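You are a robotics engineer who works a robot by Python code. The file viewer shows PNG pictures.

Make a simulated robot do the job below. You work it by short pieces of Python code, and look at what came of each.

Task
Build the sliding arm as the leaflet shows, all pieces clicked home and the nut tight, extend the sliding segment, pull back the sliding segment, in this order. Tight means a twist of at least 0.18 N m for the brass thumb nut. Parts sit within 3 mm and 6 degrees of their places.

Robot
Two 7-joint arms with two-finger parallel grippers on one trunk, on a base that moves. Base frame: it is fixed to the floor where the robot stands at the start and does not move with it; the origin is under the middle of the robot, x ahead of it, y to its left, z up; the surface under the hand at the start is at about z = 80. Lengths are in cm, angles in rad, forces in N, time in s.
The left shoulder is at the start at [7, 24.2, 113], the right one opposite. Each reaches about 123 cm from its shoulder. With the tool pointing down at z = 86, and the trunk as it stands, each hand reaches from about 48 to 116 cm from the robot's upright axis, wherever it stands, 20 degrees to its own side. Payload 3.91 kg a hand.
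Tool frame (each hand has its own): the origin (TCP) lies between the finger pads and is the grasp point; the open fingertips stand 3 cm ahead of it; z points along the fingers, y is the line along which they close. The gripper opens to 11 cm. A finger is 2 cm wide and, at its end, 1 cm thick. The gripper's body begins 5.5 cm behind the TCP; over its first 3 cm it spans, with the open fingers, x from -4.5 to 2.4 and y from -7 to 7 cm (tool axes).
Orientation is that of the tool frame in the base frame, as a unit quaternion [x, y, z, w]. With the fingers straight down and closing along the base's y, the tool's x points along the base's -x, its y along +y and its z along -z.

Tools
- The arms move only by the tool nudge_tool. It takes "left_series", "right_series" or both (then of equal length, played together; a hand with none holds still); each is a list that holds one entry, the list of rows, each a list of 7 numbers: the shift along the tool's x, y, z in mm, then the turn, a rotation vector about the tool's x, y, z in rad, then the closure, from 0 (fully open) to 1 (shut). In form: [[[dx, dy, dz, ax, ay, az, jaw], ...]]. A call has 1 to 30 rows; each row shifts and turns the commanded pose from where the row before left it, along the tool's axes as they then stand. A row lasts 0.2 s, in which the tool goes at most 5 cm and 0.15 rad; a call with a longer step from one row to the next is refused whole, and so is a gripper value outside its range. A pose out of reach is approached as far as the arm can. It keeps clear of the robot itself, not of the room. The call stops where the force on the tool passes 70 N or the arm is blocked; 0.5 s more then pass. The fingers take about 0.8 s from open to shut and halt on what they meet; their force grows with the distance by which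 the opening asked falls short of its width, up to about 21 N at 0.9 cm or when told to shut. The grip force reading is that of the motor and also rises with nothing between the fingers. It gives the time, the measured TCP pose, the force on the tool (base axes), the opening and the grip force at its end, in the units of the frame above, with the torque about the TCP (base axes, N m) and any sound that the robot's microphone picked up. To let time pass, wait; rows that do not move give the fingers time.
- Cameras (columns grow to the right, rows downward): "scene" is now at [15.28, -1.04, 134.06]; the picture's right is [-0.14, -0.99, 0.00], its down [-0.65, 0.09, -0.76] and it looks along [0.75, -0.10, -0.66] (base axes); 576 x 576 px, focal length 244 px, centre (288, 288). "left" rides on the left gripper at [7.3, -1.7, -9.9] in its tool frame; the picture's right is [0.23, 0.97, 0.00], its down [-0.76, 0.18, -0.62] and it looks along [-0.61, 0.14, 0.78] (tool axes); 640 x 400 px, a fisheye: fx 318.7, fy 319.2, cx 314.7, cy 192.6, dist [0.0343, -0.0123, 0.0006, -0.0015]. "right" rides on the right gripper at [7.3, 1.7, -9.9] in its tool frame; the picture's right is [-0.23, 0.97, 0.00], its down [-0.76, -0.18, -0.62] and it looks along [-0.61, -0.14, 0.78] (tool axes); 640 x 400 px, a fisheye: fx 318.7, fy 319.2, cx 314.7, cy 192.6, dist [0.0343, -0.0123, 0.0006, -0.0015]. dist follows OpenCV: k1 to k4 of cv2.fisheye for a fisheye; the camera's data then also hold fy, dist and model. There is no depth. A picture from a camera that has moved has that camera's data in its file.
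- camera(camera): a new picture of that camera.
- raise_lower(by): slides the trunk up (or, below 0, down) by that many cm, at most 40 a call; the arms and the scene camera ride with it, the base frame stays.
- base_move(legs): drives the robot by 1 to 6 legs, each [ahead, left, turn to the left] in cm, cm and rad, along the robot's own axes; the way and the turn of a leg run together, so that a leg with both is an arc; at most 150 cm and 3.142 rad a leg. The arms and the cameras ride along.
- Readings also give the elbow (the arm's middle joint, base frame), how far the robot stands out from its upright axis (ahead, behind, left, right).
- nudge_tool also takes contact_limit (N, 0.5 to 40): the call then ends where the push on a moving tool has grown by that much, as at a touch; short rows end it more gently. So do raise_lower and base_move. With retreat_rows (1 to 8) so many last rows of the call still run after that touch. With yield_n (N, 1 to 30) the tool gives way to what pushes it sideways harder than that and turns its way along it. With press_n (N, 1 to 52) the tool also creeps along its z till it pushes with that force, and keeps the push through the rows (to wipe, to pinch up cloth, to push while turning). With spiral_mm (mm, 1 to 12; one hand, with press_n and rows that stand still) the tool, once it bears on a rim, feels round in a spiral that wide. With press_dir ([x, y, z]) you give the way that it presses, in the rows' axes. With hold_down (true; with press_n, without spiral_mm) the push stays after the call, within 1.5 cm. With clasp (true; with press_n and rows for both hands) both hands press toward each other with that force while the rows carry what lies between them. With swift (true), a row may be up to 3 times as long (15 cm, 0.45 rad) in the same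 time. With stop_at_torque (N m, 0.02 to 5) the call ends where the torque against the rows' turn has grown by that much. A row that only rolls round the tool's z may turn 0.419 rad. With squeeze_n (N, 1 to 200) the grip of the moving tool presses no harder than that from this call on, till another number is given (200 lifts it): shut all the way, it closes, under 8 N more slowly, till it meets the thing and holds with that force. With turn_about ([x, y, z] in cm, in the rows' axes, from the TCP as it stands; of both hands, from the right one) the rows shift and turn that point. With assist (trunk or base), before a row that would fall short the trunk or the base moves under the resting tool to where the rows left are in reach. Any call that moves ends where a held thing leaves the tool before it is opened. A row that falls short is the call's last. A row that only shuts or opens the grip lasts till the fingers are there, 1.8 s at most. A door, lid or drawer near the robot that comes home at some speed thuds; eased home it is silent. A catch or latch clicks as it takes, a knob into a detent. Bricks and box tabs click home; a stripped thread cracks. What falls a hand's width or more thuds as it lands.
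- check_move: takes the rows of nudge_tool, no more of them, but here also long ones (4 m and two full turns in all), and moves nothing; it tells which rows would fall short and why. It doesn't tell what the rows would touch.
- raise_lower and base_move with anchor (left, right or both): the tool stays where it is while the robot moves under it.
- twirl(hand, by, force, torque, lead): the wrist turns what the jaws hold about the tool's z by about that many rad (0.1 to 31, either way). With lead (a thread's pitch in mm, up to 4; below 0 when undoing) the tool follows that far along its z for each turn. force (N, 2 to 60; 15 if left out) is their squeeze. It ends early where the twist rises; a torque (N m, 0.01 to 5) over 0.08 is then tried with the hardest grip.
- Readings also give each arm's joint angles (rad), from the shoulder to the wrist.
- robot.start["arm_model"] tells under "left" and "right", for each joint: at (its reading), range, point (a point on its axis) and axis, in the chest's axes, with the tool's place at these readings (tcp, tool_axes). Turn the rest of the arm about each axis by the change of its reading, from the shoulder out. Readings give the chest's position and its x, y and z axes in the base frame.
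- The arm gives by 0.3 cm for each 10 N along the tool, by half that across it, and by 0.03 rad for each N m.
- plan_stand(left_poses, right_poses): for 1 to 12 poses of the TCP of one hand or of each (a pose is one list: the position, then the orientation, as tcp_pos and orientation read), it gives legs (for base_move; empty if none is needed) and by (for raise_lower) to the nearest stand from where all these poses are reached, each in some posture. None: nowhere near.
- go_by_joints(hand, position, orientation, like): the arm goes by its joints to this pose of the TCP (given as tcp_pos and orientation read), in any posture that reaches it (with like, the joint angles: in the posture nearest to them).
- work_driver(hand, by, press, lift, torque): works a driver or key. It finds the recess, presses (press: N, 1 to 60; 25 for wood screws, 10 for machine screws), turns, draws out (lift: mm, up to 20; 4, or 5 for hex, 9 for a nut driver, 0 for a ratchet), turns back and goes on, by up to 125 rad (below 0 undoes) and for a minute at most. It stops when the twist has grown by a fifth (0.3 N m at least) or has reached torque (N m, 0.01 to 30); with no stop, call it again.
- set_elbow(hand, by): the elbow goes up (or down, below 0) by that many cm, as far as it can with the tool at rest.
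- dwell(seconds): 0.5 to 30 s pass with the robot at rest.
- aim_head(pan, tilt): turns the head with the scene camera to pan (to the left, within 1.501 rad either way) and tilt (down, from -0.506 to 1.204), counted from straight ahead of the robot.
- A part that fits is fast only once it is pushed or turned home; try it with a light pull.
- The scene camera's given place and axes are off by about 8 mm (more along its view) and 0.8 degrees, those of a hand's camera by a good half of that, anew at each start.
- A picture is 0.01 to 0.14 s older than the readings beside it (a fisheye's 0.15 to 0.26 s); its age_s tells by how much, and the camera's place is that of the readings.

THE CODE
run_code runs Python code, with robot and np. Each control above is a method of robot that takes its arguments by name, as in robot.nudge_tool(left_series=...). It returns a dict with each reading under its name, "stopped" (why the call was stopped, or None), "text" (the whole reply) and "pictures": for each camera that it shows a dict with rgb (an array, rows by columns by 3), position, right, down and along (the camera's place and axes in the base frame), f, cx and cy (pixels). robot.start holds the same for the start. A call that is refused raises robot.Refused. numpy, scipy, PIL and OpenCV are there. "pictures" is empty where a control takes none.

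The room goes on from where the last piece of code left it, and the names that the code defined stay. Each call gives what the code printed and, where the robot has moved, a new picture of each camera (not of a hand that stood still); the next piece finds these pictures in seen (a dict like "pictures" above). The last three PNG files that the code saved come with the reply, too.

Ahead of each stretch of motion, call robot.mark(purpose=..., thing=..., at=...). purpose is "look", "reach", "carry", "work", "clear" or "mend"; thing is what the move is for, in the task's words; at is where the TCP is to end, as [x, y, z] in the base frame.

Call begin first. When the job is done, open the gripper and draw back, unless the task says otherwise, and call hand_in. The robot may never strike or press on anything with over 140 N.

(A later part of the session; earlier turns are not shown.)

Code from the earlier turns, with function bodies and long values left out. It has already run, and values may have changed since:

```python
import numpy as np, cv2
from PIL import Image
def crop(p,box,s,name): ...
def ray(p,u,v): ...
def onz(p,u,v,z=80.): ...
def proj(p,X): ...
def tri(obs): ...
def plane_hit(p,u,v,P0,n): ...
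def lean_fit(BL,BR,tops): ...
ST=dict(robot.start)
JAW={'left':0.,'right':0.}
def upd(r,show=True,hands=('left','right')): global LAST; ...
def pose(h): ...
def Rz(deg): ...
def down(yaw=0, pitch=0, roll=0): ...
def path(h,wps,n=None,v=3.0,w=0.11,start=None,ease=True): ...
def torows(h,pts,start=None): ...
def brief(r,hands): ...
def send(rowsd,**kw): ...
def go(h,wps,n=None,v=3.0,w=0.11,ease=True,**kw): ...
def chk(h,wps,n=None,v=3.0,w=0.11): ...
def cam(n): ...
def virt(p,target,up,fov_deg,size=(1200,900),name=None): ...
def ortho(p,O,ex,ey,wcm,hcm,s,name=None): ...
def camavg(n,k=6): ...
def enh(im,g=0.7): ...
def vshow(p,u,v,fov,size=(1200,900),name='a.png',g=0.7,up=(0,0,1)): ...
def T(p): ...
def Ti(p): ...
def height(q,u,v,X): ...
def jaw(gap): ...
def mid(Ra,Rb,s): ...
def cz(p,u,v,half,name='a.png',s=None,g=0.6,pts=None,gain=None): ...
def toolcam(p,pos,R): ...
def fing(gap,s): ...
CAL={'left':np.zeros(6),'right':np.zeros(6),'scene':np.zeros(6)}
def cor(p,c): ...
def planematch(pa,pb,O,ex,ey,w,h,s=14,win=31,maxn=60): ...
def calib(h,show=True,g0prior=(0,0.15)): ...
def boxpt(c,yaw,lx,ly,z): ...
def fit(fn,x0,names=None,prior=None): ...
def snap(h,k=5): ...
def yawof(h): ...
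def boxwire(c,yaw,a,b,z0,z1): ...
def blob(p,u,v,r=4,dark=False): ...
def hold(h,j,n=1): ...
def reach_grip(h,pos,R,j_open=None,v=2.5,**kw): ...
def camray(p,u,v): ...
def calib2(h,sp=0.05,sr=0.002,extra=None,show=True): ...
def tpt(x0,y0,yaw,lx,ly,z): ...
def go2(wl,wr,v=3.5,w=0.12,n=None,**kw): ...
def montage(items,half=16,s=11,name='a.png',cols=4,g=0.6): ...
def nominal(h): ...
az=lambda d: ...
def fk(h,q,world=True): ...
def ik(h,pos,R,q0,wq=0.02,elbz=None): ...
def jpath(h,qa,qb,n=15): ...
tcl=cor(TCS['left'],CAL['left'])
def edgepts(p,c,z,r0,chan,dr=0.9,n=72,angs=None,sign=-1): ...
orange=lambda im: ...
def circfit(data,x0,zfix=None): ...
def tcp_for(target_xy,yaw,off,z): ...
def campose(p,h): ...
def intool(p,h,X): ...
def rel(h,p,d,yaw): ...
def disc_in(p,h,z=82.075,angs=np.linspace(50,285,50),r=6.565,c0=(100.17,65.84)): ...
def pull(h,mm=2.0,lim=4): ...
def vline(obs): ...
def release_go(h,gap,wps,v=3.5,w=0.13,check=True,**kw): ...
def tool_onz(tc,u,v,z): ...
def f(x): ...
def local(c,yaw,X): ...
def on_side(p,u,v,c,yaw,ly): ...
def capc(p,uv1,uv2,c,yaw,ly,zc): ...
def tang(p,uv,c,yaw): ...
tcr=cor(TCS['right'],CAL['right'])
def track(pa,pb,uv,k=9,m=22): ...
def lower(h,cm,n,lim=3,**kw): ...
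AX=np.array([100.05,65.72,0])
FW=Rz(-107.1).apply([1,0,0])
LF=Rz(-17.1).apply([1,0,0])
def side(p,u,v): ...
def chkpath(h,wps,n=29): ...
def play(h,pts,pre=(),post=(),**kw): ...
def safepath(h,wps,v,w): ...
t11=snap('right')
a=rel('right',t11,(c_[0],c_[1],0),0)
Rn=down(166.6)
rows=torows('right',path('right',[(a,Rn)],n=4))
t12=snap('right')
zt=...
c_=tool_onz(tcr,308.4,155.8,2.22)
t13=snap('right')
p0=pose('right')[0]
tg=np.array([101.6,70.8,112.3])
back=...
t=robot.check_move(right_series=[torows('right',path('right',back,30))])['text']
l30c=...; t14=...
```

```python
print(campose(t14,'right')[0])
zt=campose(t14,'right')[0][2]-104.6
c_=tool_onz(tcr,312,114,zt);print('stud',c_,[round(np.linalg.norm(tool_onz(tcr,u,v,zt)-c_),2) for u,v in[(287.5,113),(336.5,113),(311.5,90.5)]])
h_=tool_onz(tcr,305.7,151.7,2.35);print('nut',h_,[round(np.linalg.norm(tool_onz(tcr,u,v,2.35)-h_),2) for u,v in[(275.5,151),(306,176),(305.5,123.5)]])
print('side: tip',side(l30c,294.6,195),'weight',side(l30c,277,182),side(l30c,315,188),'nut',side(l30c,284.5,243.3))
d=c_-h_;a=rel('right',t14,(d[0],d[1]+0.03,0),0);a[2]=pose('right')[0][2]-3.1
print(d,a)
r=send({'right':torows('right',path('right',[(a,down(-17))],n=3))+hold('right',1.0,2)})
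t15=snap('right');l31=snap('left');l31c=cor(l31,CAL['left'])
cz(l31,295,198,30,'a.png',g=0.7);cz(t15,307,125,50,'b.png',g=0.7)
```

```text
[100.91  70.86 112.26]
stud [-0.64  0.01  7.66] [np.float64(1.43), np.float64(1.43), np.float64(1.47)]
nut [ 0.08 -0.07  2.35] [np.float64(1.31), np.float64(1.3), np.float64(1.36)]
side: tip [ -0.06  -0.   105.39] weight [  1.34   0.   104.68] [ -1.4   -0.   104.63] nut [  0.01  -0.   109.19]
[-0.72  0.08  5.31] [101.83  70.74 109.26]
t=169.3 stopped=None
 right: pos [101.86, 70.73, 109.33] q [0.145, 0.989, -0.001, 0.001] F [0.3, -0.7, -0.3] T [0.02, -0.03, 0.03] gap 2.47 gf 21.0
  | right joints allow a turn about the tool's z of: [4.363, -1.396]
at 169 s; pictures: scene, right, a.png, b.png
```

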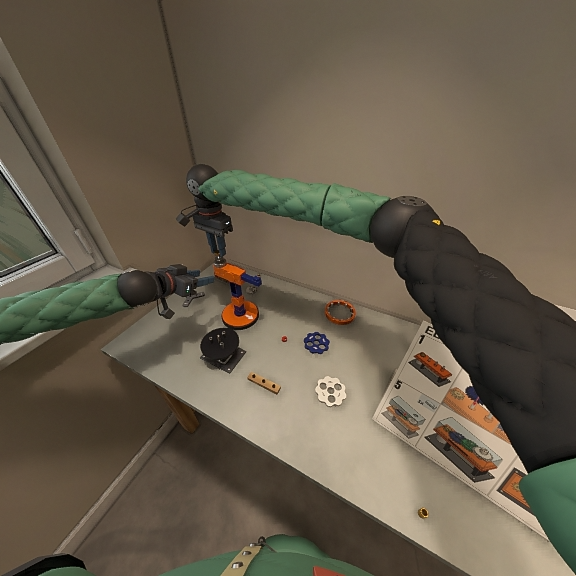

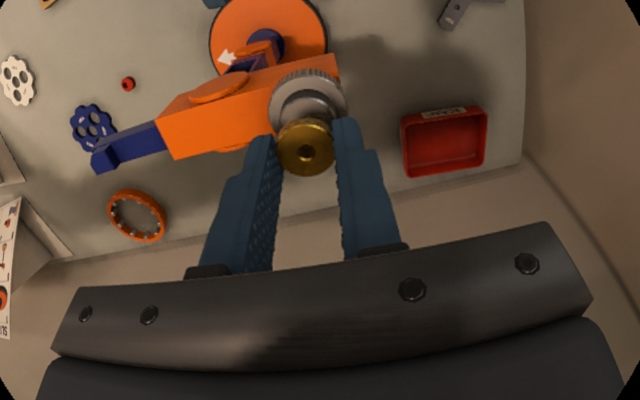

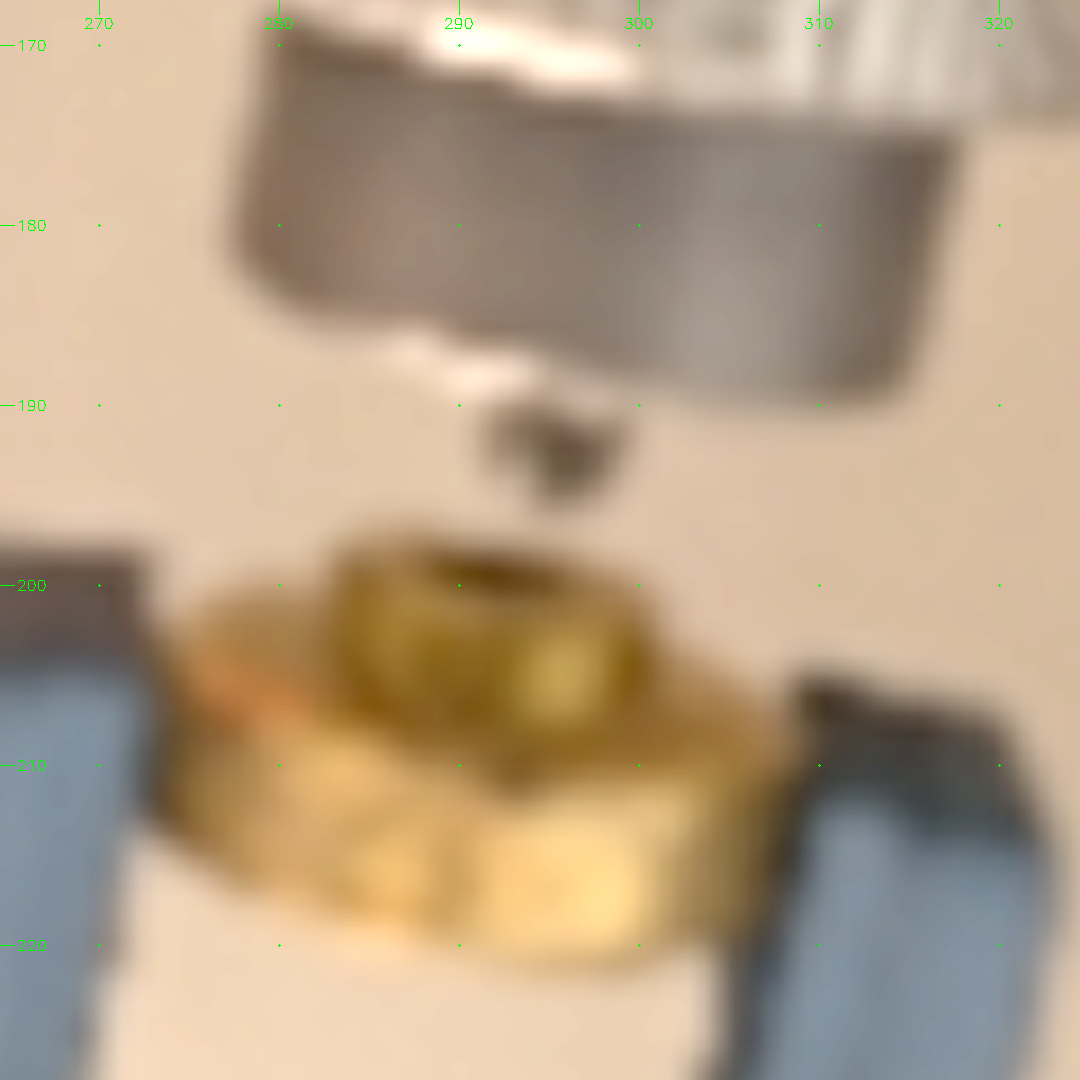

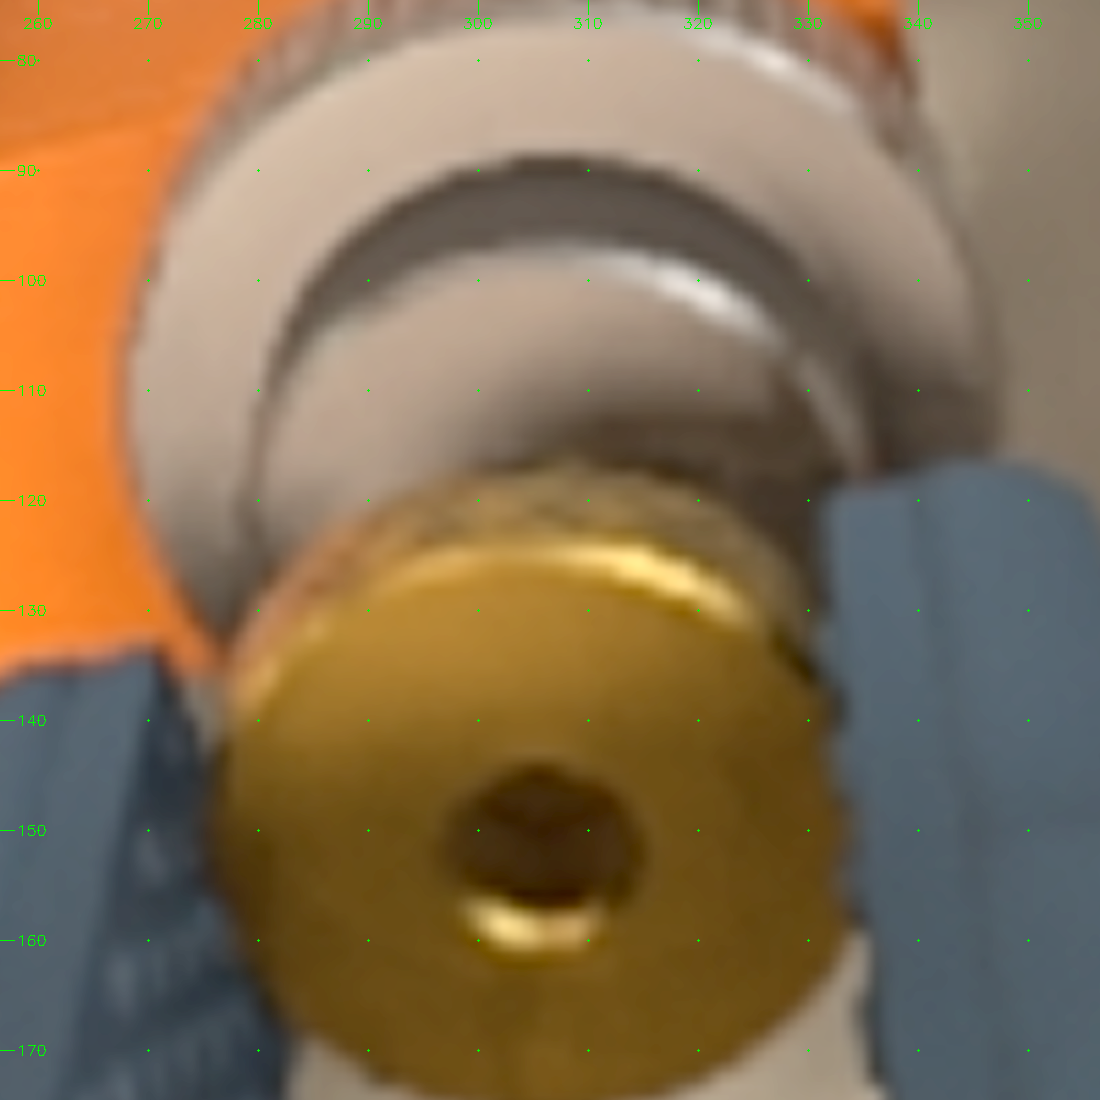

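```python
t16=snap('right');l32=snap('left')
Image.fromarray(t16['rgb']).resize((1280,800),Image.BICUBIC).save('a.png')
Image.fromarray(l32['rgb']).resize((1280,800),Image.BICUBIC).save('b.png')
cz(t16,305,150,(100,90),'c.png')
```

```text
at 169 s; pictures: a.png, b.png, c.png
```

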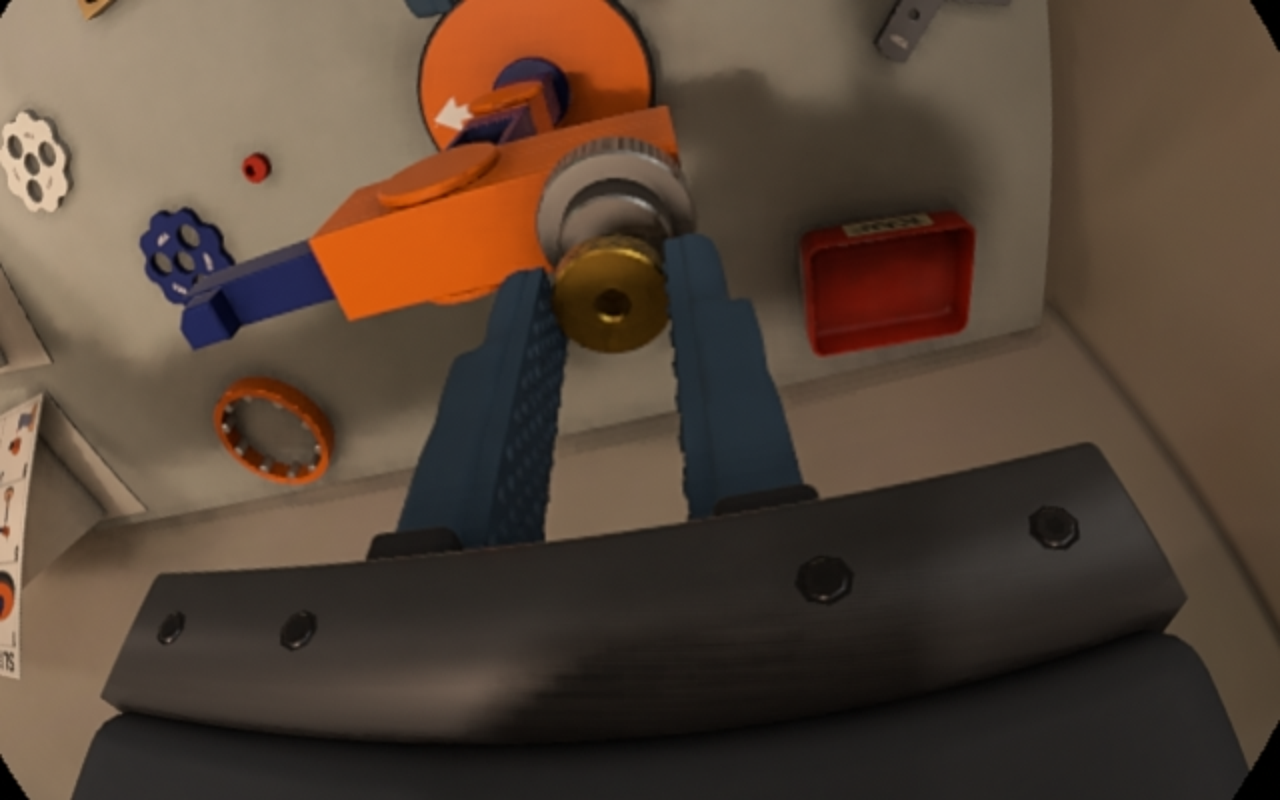

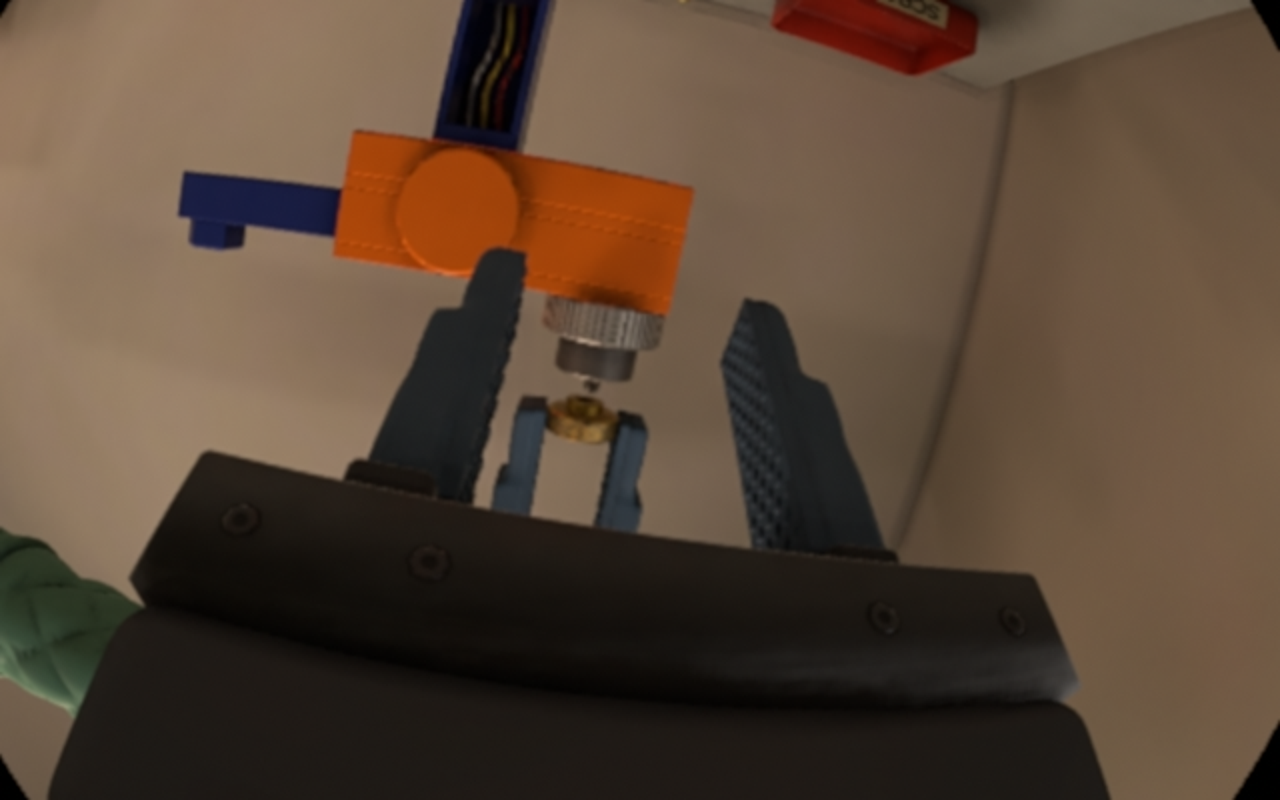

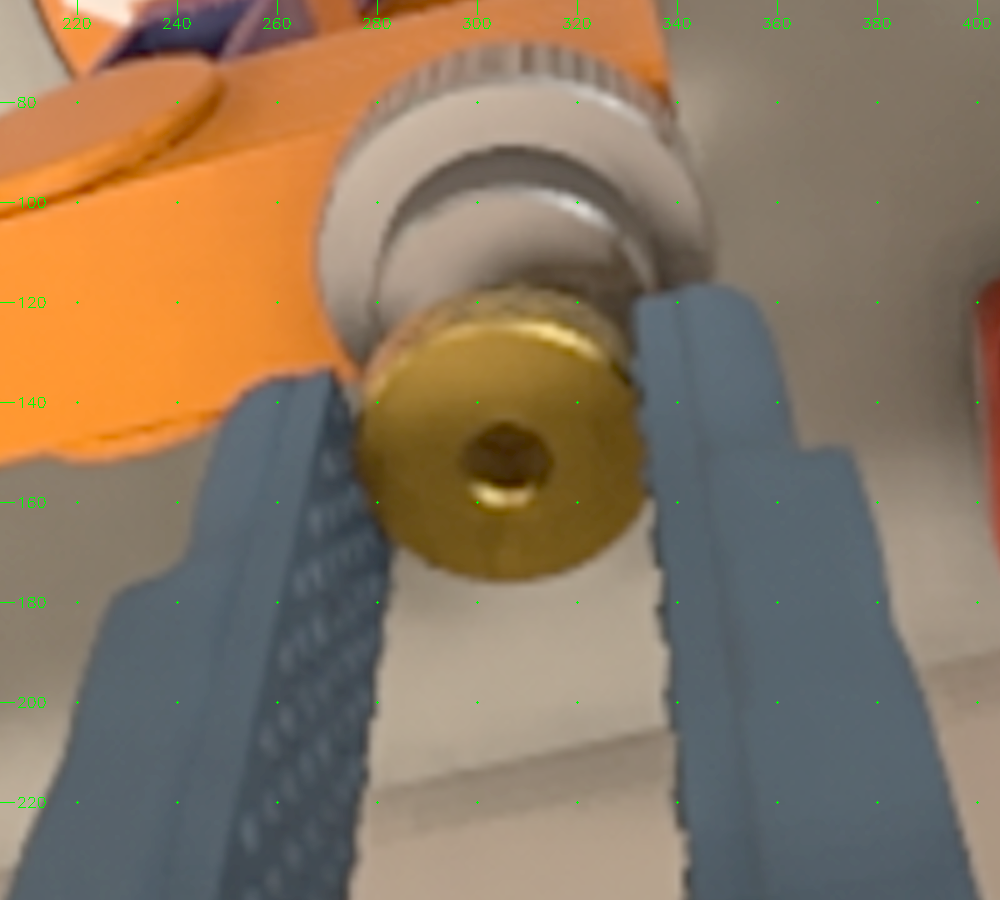

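```python
pos,R=campose(t16,'right');print(pos,pose('right')[0])
for zt_w in (104.6,):
    zt=pos[2]-zt_w
    P=np.array([tool_onz(tcr,u,v,zt) for u,v in [(280.5,120),(283,110),(290,102),(298,98),(308,96.3),(318,98.5),(326,103),(332,109.5),(335,115)]])
    A=np.c_[2*P[:,:2],np.ones(len(P))];s=np.linalg.lstsq(A,(P[:,:2]**2).sum(1),rcond=None)[0]
    print('small top',zt,s[:2],np.sqrt(s[2]+s[0]**2+s[1]**2))
for zw in (103.4,103.5,103.6):
    zt=pos[2]-zw
    P=np.array([tool_onz(tcr,u,v,zt) for u,v in [(268,112),(270,100),(277,88),(290,78),(308,74),(325,77),(337,86),(344,97),(347,110),(271,125)]])
    A=np.c_[2*P[:,:2],np.ones(len(P))];s=np.linalg.lstsq(A,(P[:,:2]**2).sum(1),rcond=None)[0]
    print('large top',zt,s[:2],np.sqrt(s[2]+s[0]**2+s[1]**2))
P=np.array([tool_onz(tcr,u,v,2.35) for u,v in [(276,150),(280,137),(292,126),(306,123),(320,126.5),(330,137),(333.5,151),(329,164),(318,173),(305,176),(291,172.5),(281,164)]])
A=np.c_[2*P[:,:2],np.ones(len(P))];s=np.linalg.lstsq(A,(P[:,:2]**2).sum(1),rcond=None)[0]
print('nut top',s[:2],np.sqrt(s[2]+s[0]**2+s[1]**2))
print(tool_onz(tcr,305.7,152.5,2.35))
cz(l32,295,190,(45,40),'a.png')
```

```text
[101.85  70.76 109.23] [101.86  70.73 109.33]
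small top 4.630696740804808 [0.35 0.05] 1.3470721461466761
large top 5.830696740804797 [0.35 0.02] 2.0624546296814414
large top 5.730696740804802 [0.39 0.03] 2.048900858550202
large top 5.630696740804808 [0.44 0.05] 2.035347087418962
nut top [ 0.13 -0.09] 1.2895883267479358
[ 0.04 -0.08  2.35]
at 169 s; pictures: a.png
```

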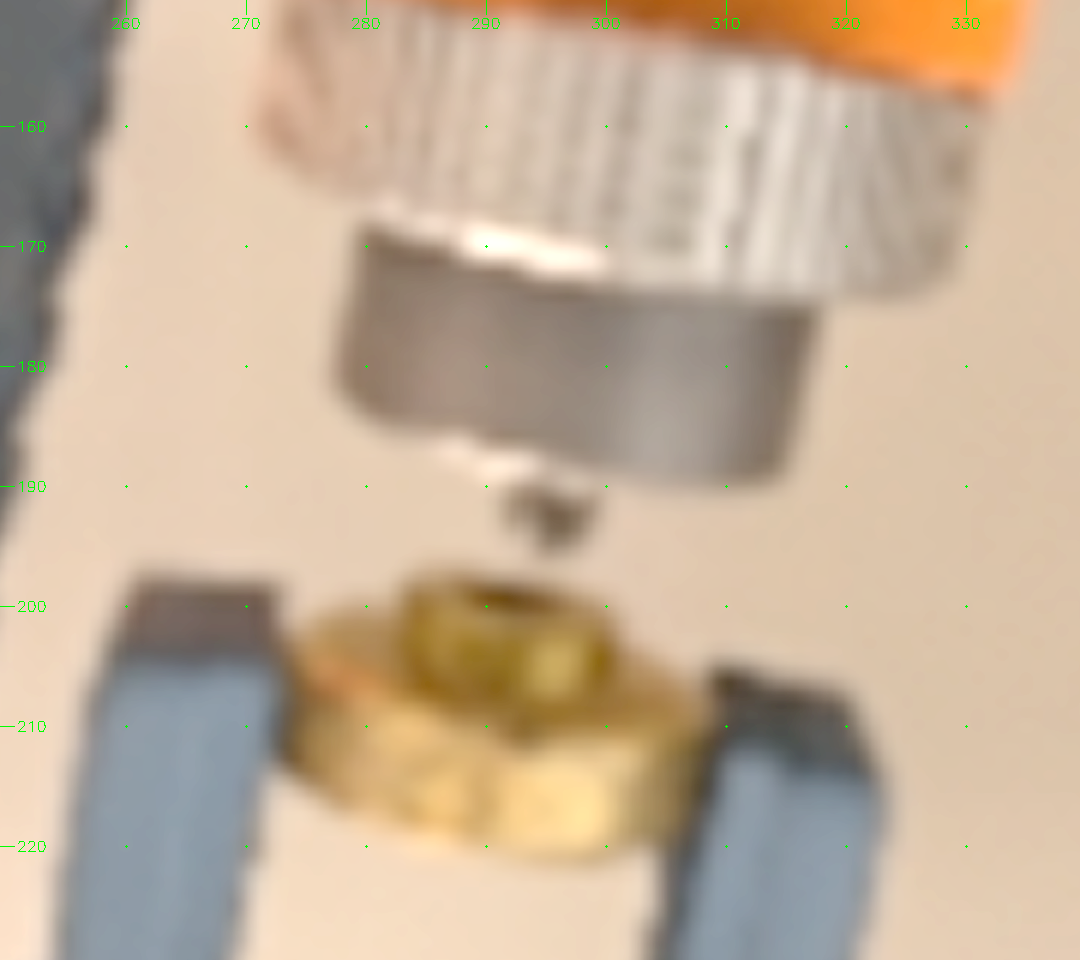

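```python
robot.mark(purpose='carry',thing='brass thumb nut',at=[101.65,70.9,108.6])
rows=[[1.3,0.6,0.8,0,0,0,1.0],[1.0,0.5,0.8,0,0,0,1.0]]+[[0,0,0.8,0,0,0,1.0]]*9+hold('right',1.0,2)
r=send({'right':rows},contact_limit=2.5)
t17=snap('right');l33=snap('left')
cz(t17,305,140,(70,65),'a.png');cz(l33,295,190,(45,40),'b.png')
print(campose(t17,'right')[0])
```

```text
t=171.6 stopped=stopped in row 9 (right hand): the force on the tool changed by as much as was asked; the commanded pose now lies on the row's line, as far along as the tool got
 right: pos [101.75, 71.04, 108.57] q [0.145, 0.989, -0.001, 0.0] F [-0.7, -0.2, -1.1] T [-0.07, 0.02, -0.02] gap 2.47 gf 21.3
  | right joints allow a turn about the tool's z of: [4.363, -1.396]
  | stopped in row 9 (right hand): the force on the tool changed by as much as was asked; the commanded pose now lies on the row's line, as far along as the tool got
[101.67  70.91 108.68]
at 172 s; pictures: scene, right, a.png, b.png
```

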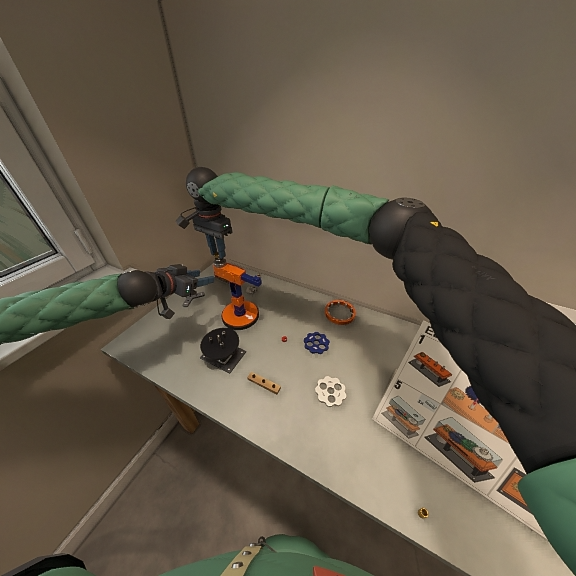

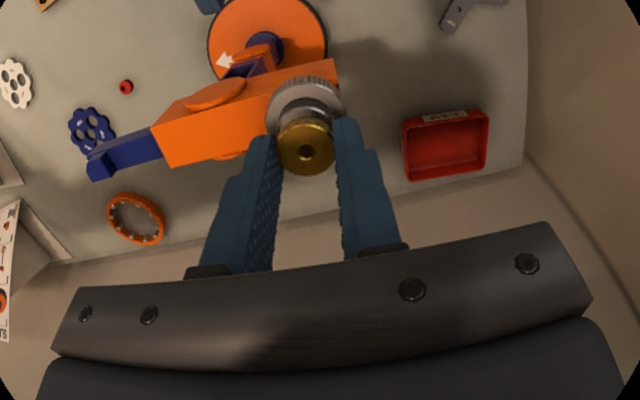

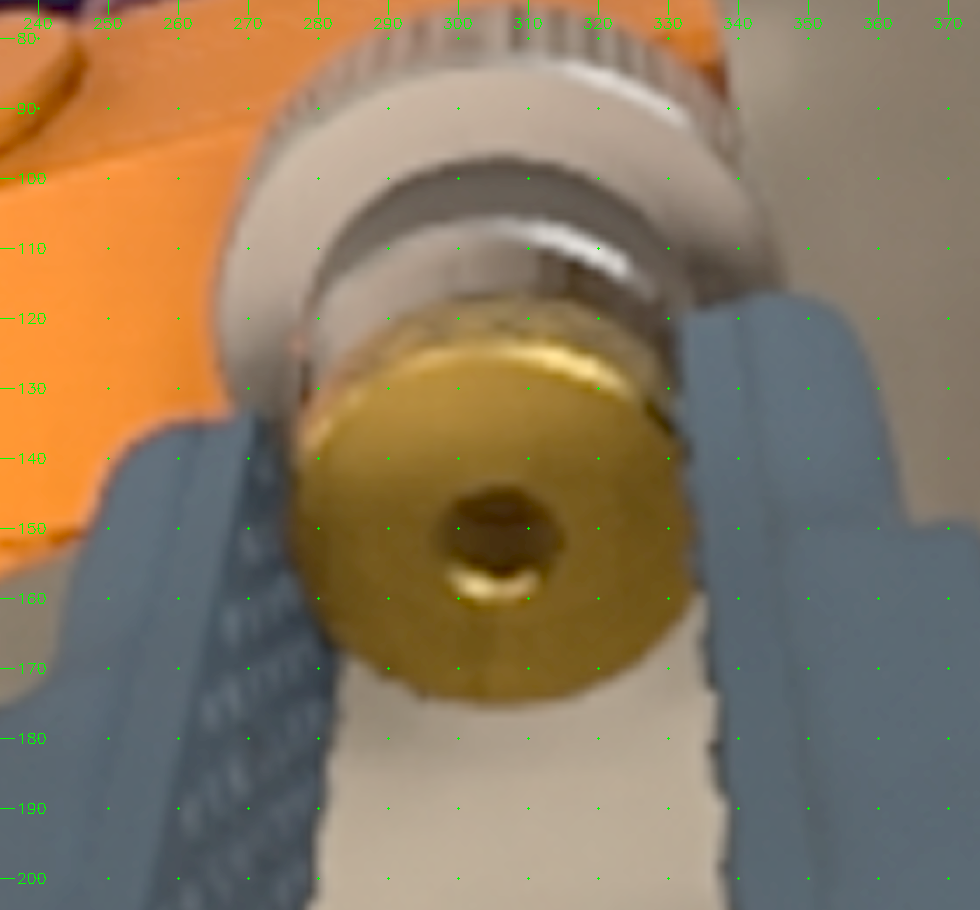

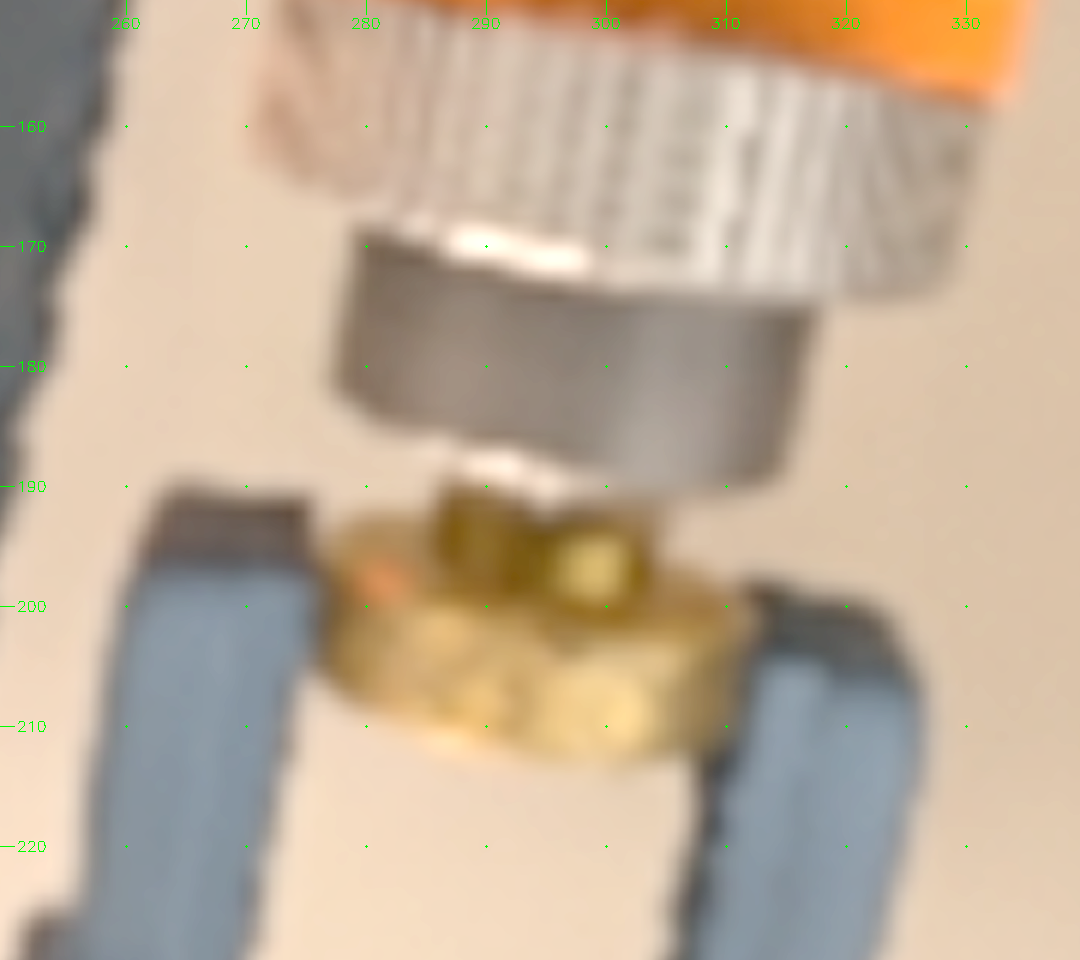

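```python
robot.mark(purpose='work',thing='brass thumb nut',at=[101.7,70.95,108.4])
r=robot.twirl(hand='right',by=6.3,force=12,lead=1.0)
upd(r,False);brief(r,['right']);print(ST['right_joint angles'],yawof('right'))
t18=snap('right');l34=snap('left')
cz(t18,305,140,(70,65),'a.png');cz(l34,295,190,(45,40),'b.png')
print(campose(t18,'right')[0])
```

```text
t=189.2 stopped=None
 right: pos [101.74, 70.77, 108.56] q [0.987, -0.158, -0.002, 0.003] F [0.0, -0.5, -0.2] T [-0.01, 0.0, 0.02] gap 3.91 gf 0.0
  | fingers rolled: 6.301
  | strokes: 3
[1.585, -0.059, -1.574, 1.19, -1.56, 1.569, 1.716] (np.float64(161.81), array([-0.28, -0.3 ]))
[101.72  70.86 108.58]
at 189 s; pictures: scene, right, a.png, b.png
```

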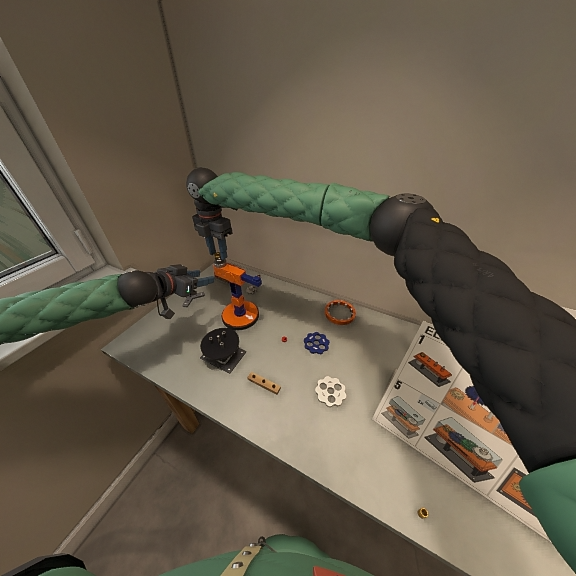

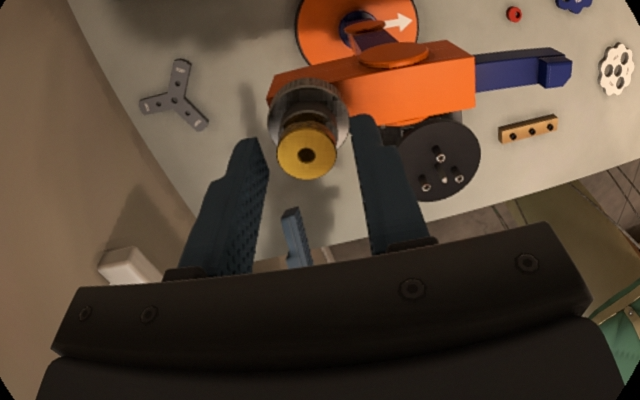

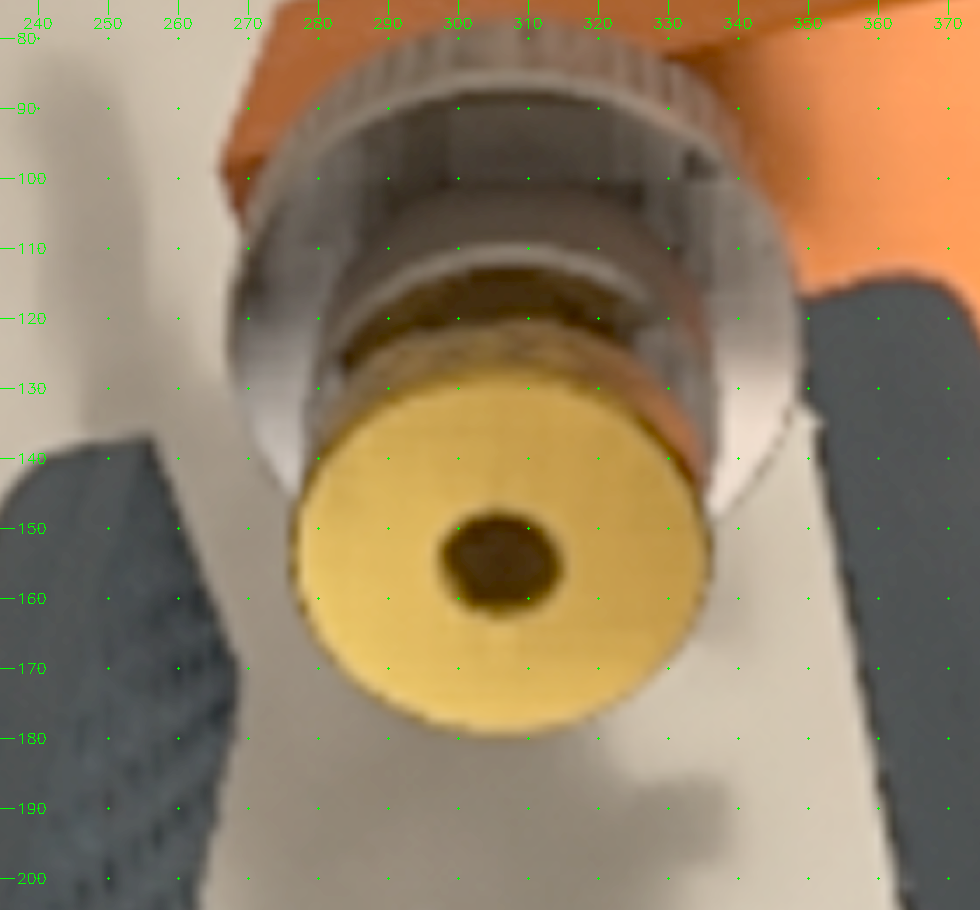

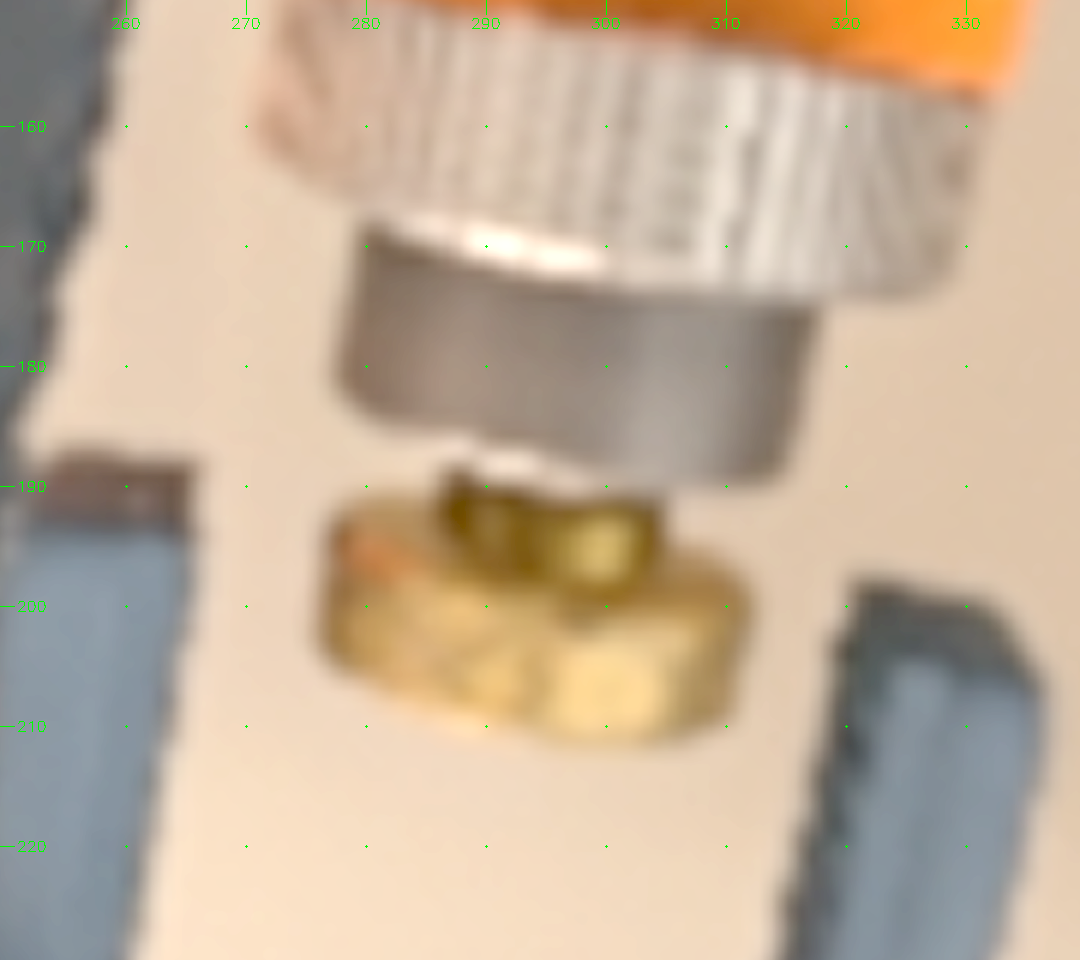

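```python
l34c=cor(l34,CAL['left'])
cz(l34,250,70,(80,65),'a.png',gain=1.8)
print(pose('left')[0],campose(l34,'left')[0])
for u,v in [(297.5,178),(301,162)]: print(side(l34c,u,v))
```

```text
[ 92.66  73.67 102.93] [ 92.43  73.78 102.82]
[ -0.02  -0.   104.14]
[ -0.04   0.   102.98]
at 189 s; pictures: a.png
```

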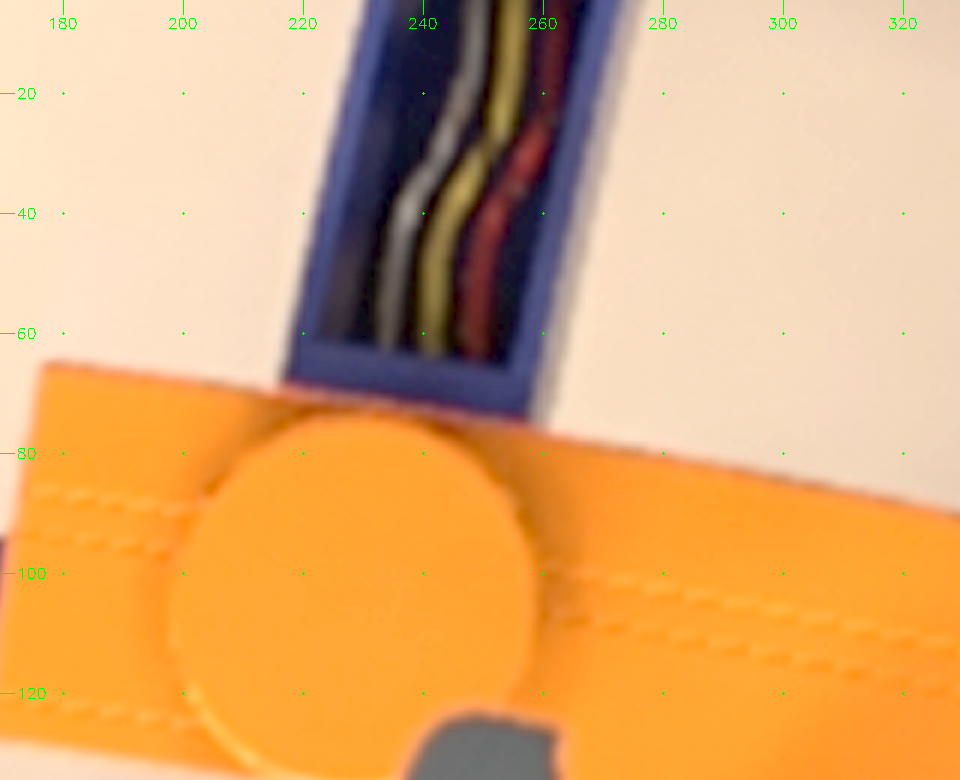

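```python
AX3=np.array([AX[0],AX[1],0.]);print(AX,LF,FW)
LF3=np.array([LF[0],LF[1],0.]);FW3=np.array([FW[0],FW[1],0.])
for hw in (1.0,1.2):
    print(hw,[local(AX[:2],-107.1,plane_hit(l34c,u,v,AX3-hw*LF3,LF3)) for u,v in [(216.5,68),(257,74),(230.5,0),(271,0),(223.5,35),(264,38)]])
print([local(AX[:2],-107.1,plane_hit(l34c,u,v,AX3+1.0*LF3,LF3)) for u,v in [(261,74),(275,0)]])
G=AX3-1.7*LF3+[0,0,94.5];RL=down(-17.1,55)
pre=G-RL.apply([0,0,4.5])
print(G,pre)
chk('left',[(pre,RL,None),(G,RL,None)],v=2.0)
```

```text
[100.05  65.72   0.  ] [ 0.96 -0.29  0.  ] [-0.29 -0.96  0.  ]
1.0 [array([ 1.29, -1.  , 97.7 ]), array([-1.43, -1.  , 97.67]), array([ 1.38, -1.  , 92.96]), array([-1.27, -1.  , 92.54]), array([ 1.29, -1.  , 95.45]), array([-1.39, -1.  , 95.23])]
1.2 [array([ 1.24, -1.2 , 97.72]), array([-1.46, -1.2 , 97.69]), array([ 1.33, -1.2 , 93.03]), array([-1.3 , -1.2 , 92.61]), array([ 1.24, -1.2 , 95.49]), array([-1.42, -1.2 , 95.27])]
[array([-1.49,  1.  , 97.4 ]), array([-1.32,  1.  , 91.78])]
[98.43 66.22 94.5 ] [94.9  67.3  97.08]
9 every row is in reach
at 189 s; pictures: scene
```

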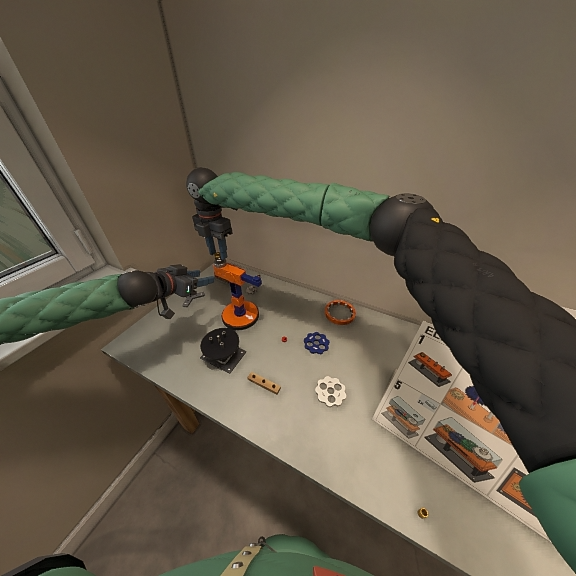

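```python
G=AX3-1.7*LF3+[0,0,94.8];pre=G-RL.apply([0,0,4.5])
robot.mark(purpose='reach',thing='long blue segment (to steady the tower)',at=[float(x) for x in G])
rows=torows('left',path('left',[(pre,RL,None),(G,RL,None)],v=1.6))+hold('left',JAW['left'],2)
r=send({'left':rows})
l35=snap('left');l35c=cor(l35,CAL['left'])
Image.fromarray(enh(cv2.resize(l35['rgb'],(1280,800),interpolation=cv2.INTER_CUBIC),0.6)).save('a.png')
print(campose(l35,'left')[0],G)
```

```text
t=191.8 stopped=None
 left: pos [98.47, 66.39, 94.92] q [0.132, 0.877, -0.069, 0.457] F [-0.1, 0.6, 0.4] T [-0.02, 0.02, 0.03] gap 5.04 gf 0.0
  | left joints allow a turn about the tool's z of: [4.887, -3.491]
[98.41 66.38 94.73] [98.43 66.22 94.8 ]
at 192 s; pictures: scene, left, a.png
```

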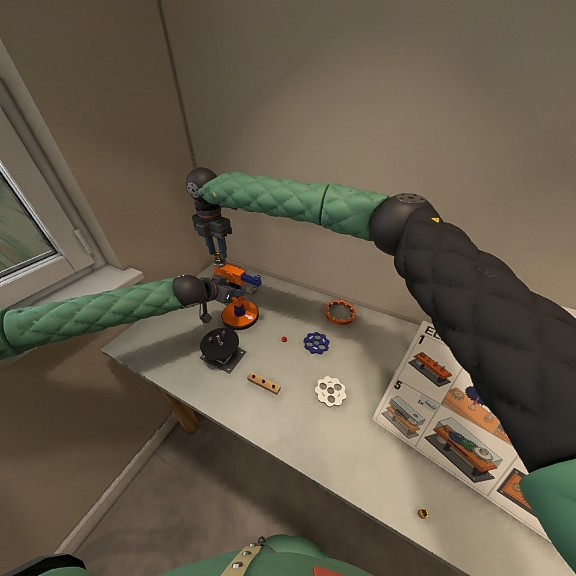

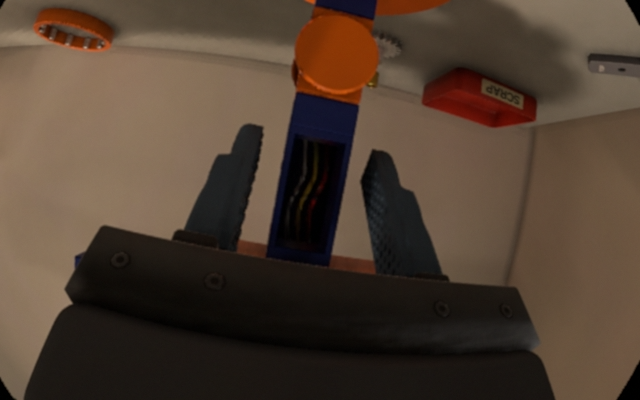

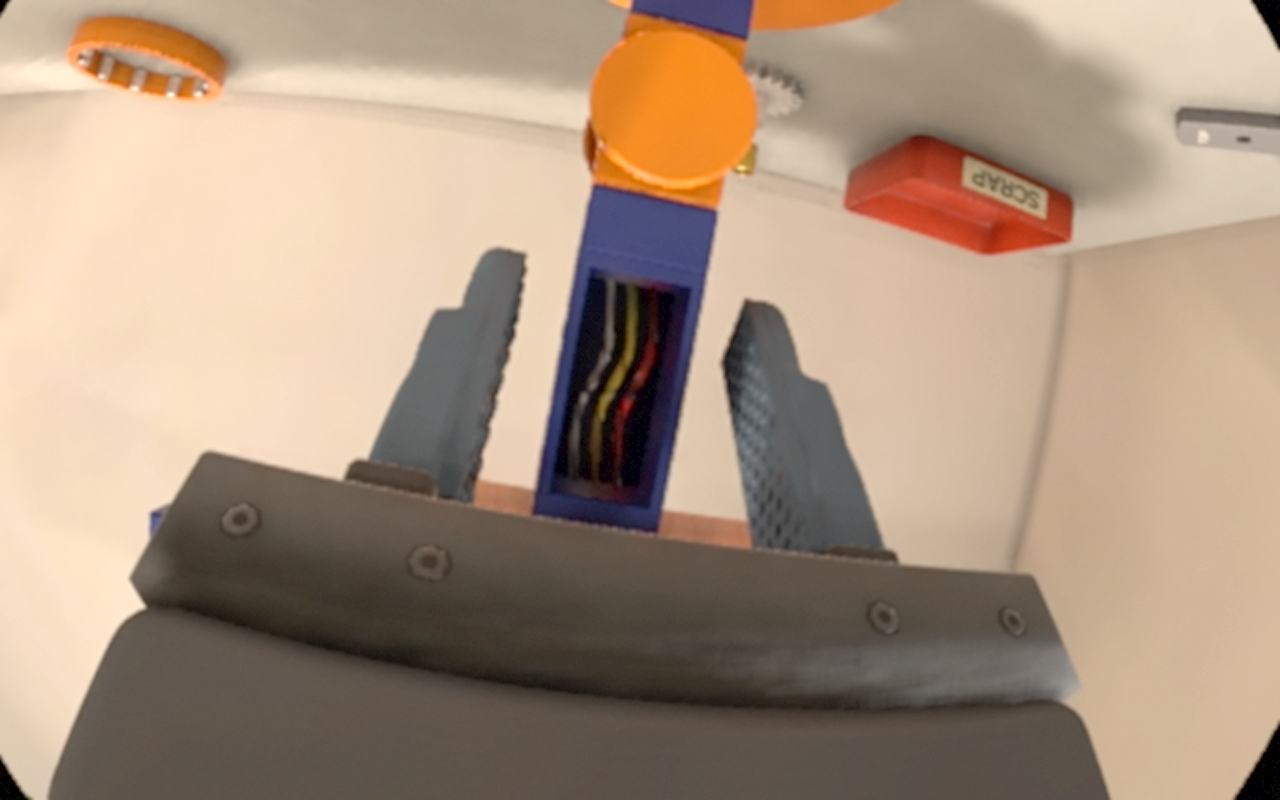

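```python
def edge(p,v,u0,u1):
    g=p['rgb'][v,u0:u1].astype(float).mean(1);d=np.abs(np.diff(g));i=d.argmax();w=d[max(i-2,0):i+3];return u0+0.5+(np.arange(max(i-2,0),max(i-2,0)+len(w))*w).sum()/w.sum()
for v in (115,150,190,230):
    ul=edge(l35,v,int(292-(v-115)*0.17)-6,int(292-(v-115)*0.17)+6);ur=edge(l35,v,int(356-(v-115)*0.17)-6,int(356-(v-115)*0.17)+6)
    A=intool(l35,'left',plane_hit(l35c,ul,v,AX3-1.15*LF3,LF3));B=intool(l35,'left',plane_hit(l35c,ur,v,AX3-1.15*LF3,LF3))
    print(v,round(ul,1),round(ur,1),A,B,(A[1]+B[1])/2,B[1]-A[1])
# finger tips in the tool frame
for u,v in [(262.5,127),(372,150),(361.5,181)]: print(tool_onz(tcl,u,v,3.0))
print(pose('left')[1].apply([0,1,0]),-FW3)
```

```text
115 290.6 357.0 [ 2.13 -1.49  2.23] [2.63 1.3  2.58] -0.09694872549735856 2.7909649908748904
150 283.9 350.8 [ 0.9  -1.49  1.37] [1.36 1.31 1.69] -0.09011165152201783 2.790577518210462
190 276.7 343.4 [-0.48 -1.48  0.4 ] [-0.07  1.31  0.69] -0.08116515194427287 2.7916521229565583
230 269.3 335.6 [-1.89 -1.49 -0.58] [-1.51  1.31 -0.31] -0.08834532557202568 2.7991773259532553
[ 0.92 -2.63  3.  ]
[0.88 2.63 3.  ]
[-0.99  2.7   3.  ]
[ 0.29  0.96 -0.  ] [ 0.29  0.96 -0.  ]
at 192 s; pictures: none, as the robot has not moved
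```

```python
robot.mark(purpose='work',thing='long blue segment (steady the tower)',at=[98.45,66.3,94.9])
r=send({'left':[[0,-0.9,0,0,0,0,jaw(3.6)]]+hold('left',1.0,1)+hold('left',1.0,3)})
t19=snap('right');cz(t19,305,140,(70,65),'a.png')
pos,R=campose(t19,'right');print(pos)
print(blob(t19,306,155,8,True),blob(t18,306,155,8,True))
for p in (t18,t19): print(tool_onz(tcr,*blob(p,306,155,8,True),2.38))
```

```text
t=193.6 stopped=None
 left: pos [98.36, 66.26, 94.93] q [0.132, 0.877, -0.068, 0.457] F [0.5, 2.4, 2.2] T [0.01, 0.0, 0.07] gap 2.72 gf 21.1
  | left joints allow a turn about the tool's z of: [4.887, -3.491]
[101.72  70.88 108.57]
(np.float64(309.5538664904164), np.float64(154.13086582947787)) (np.float64(305.9228543876567), np.float64(154.42912246865959))
[-0.07 -0.1   2.38]
[-0.09  0.06  2.38]
at 194 s; pictures: scene, left, a.png
```

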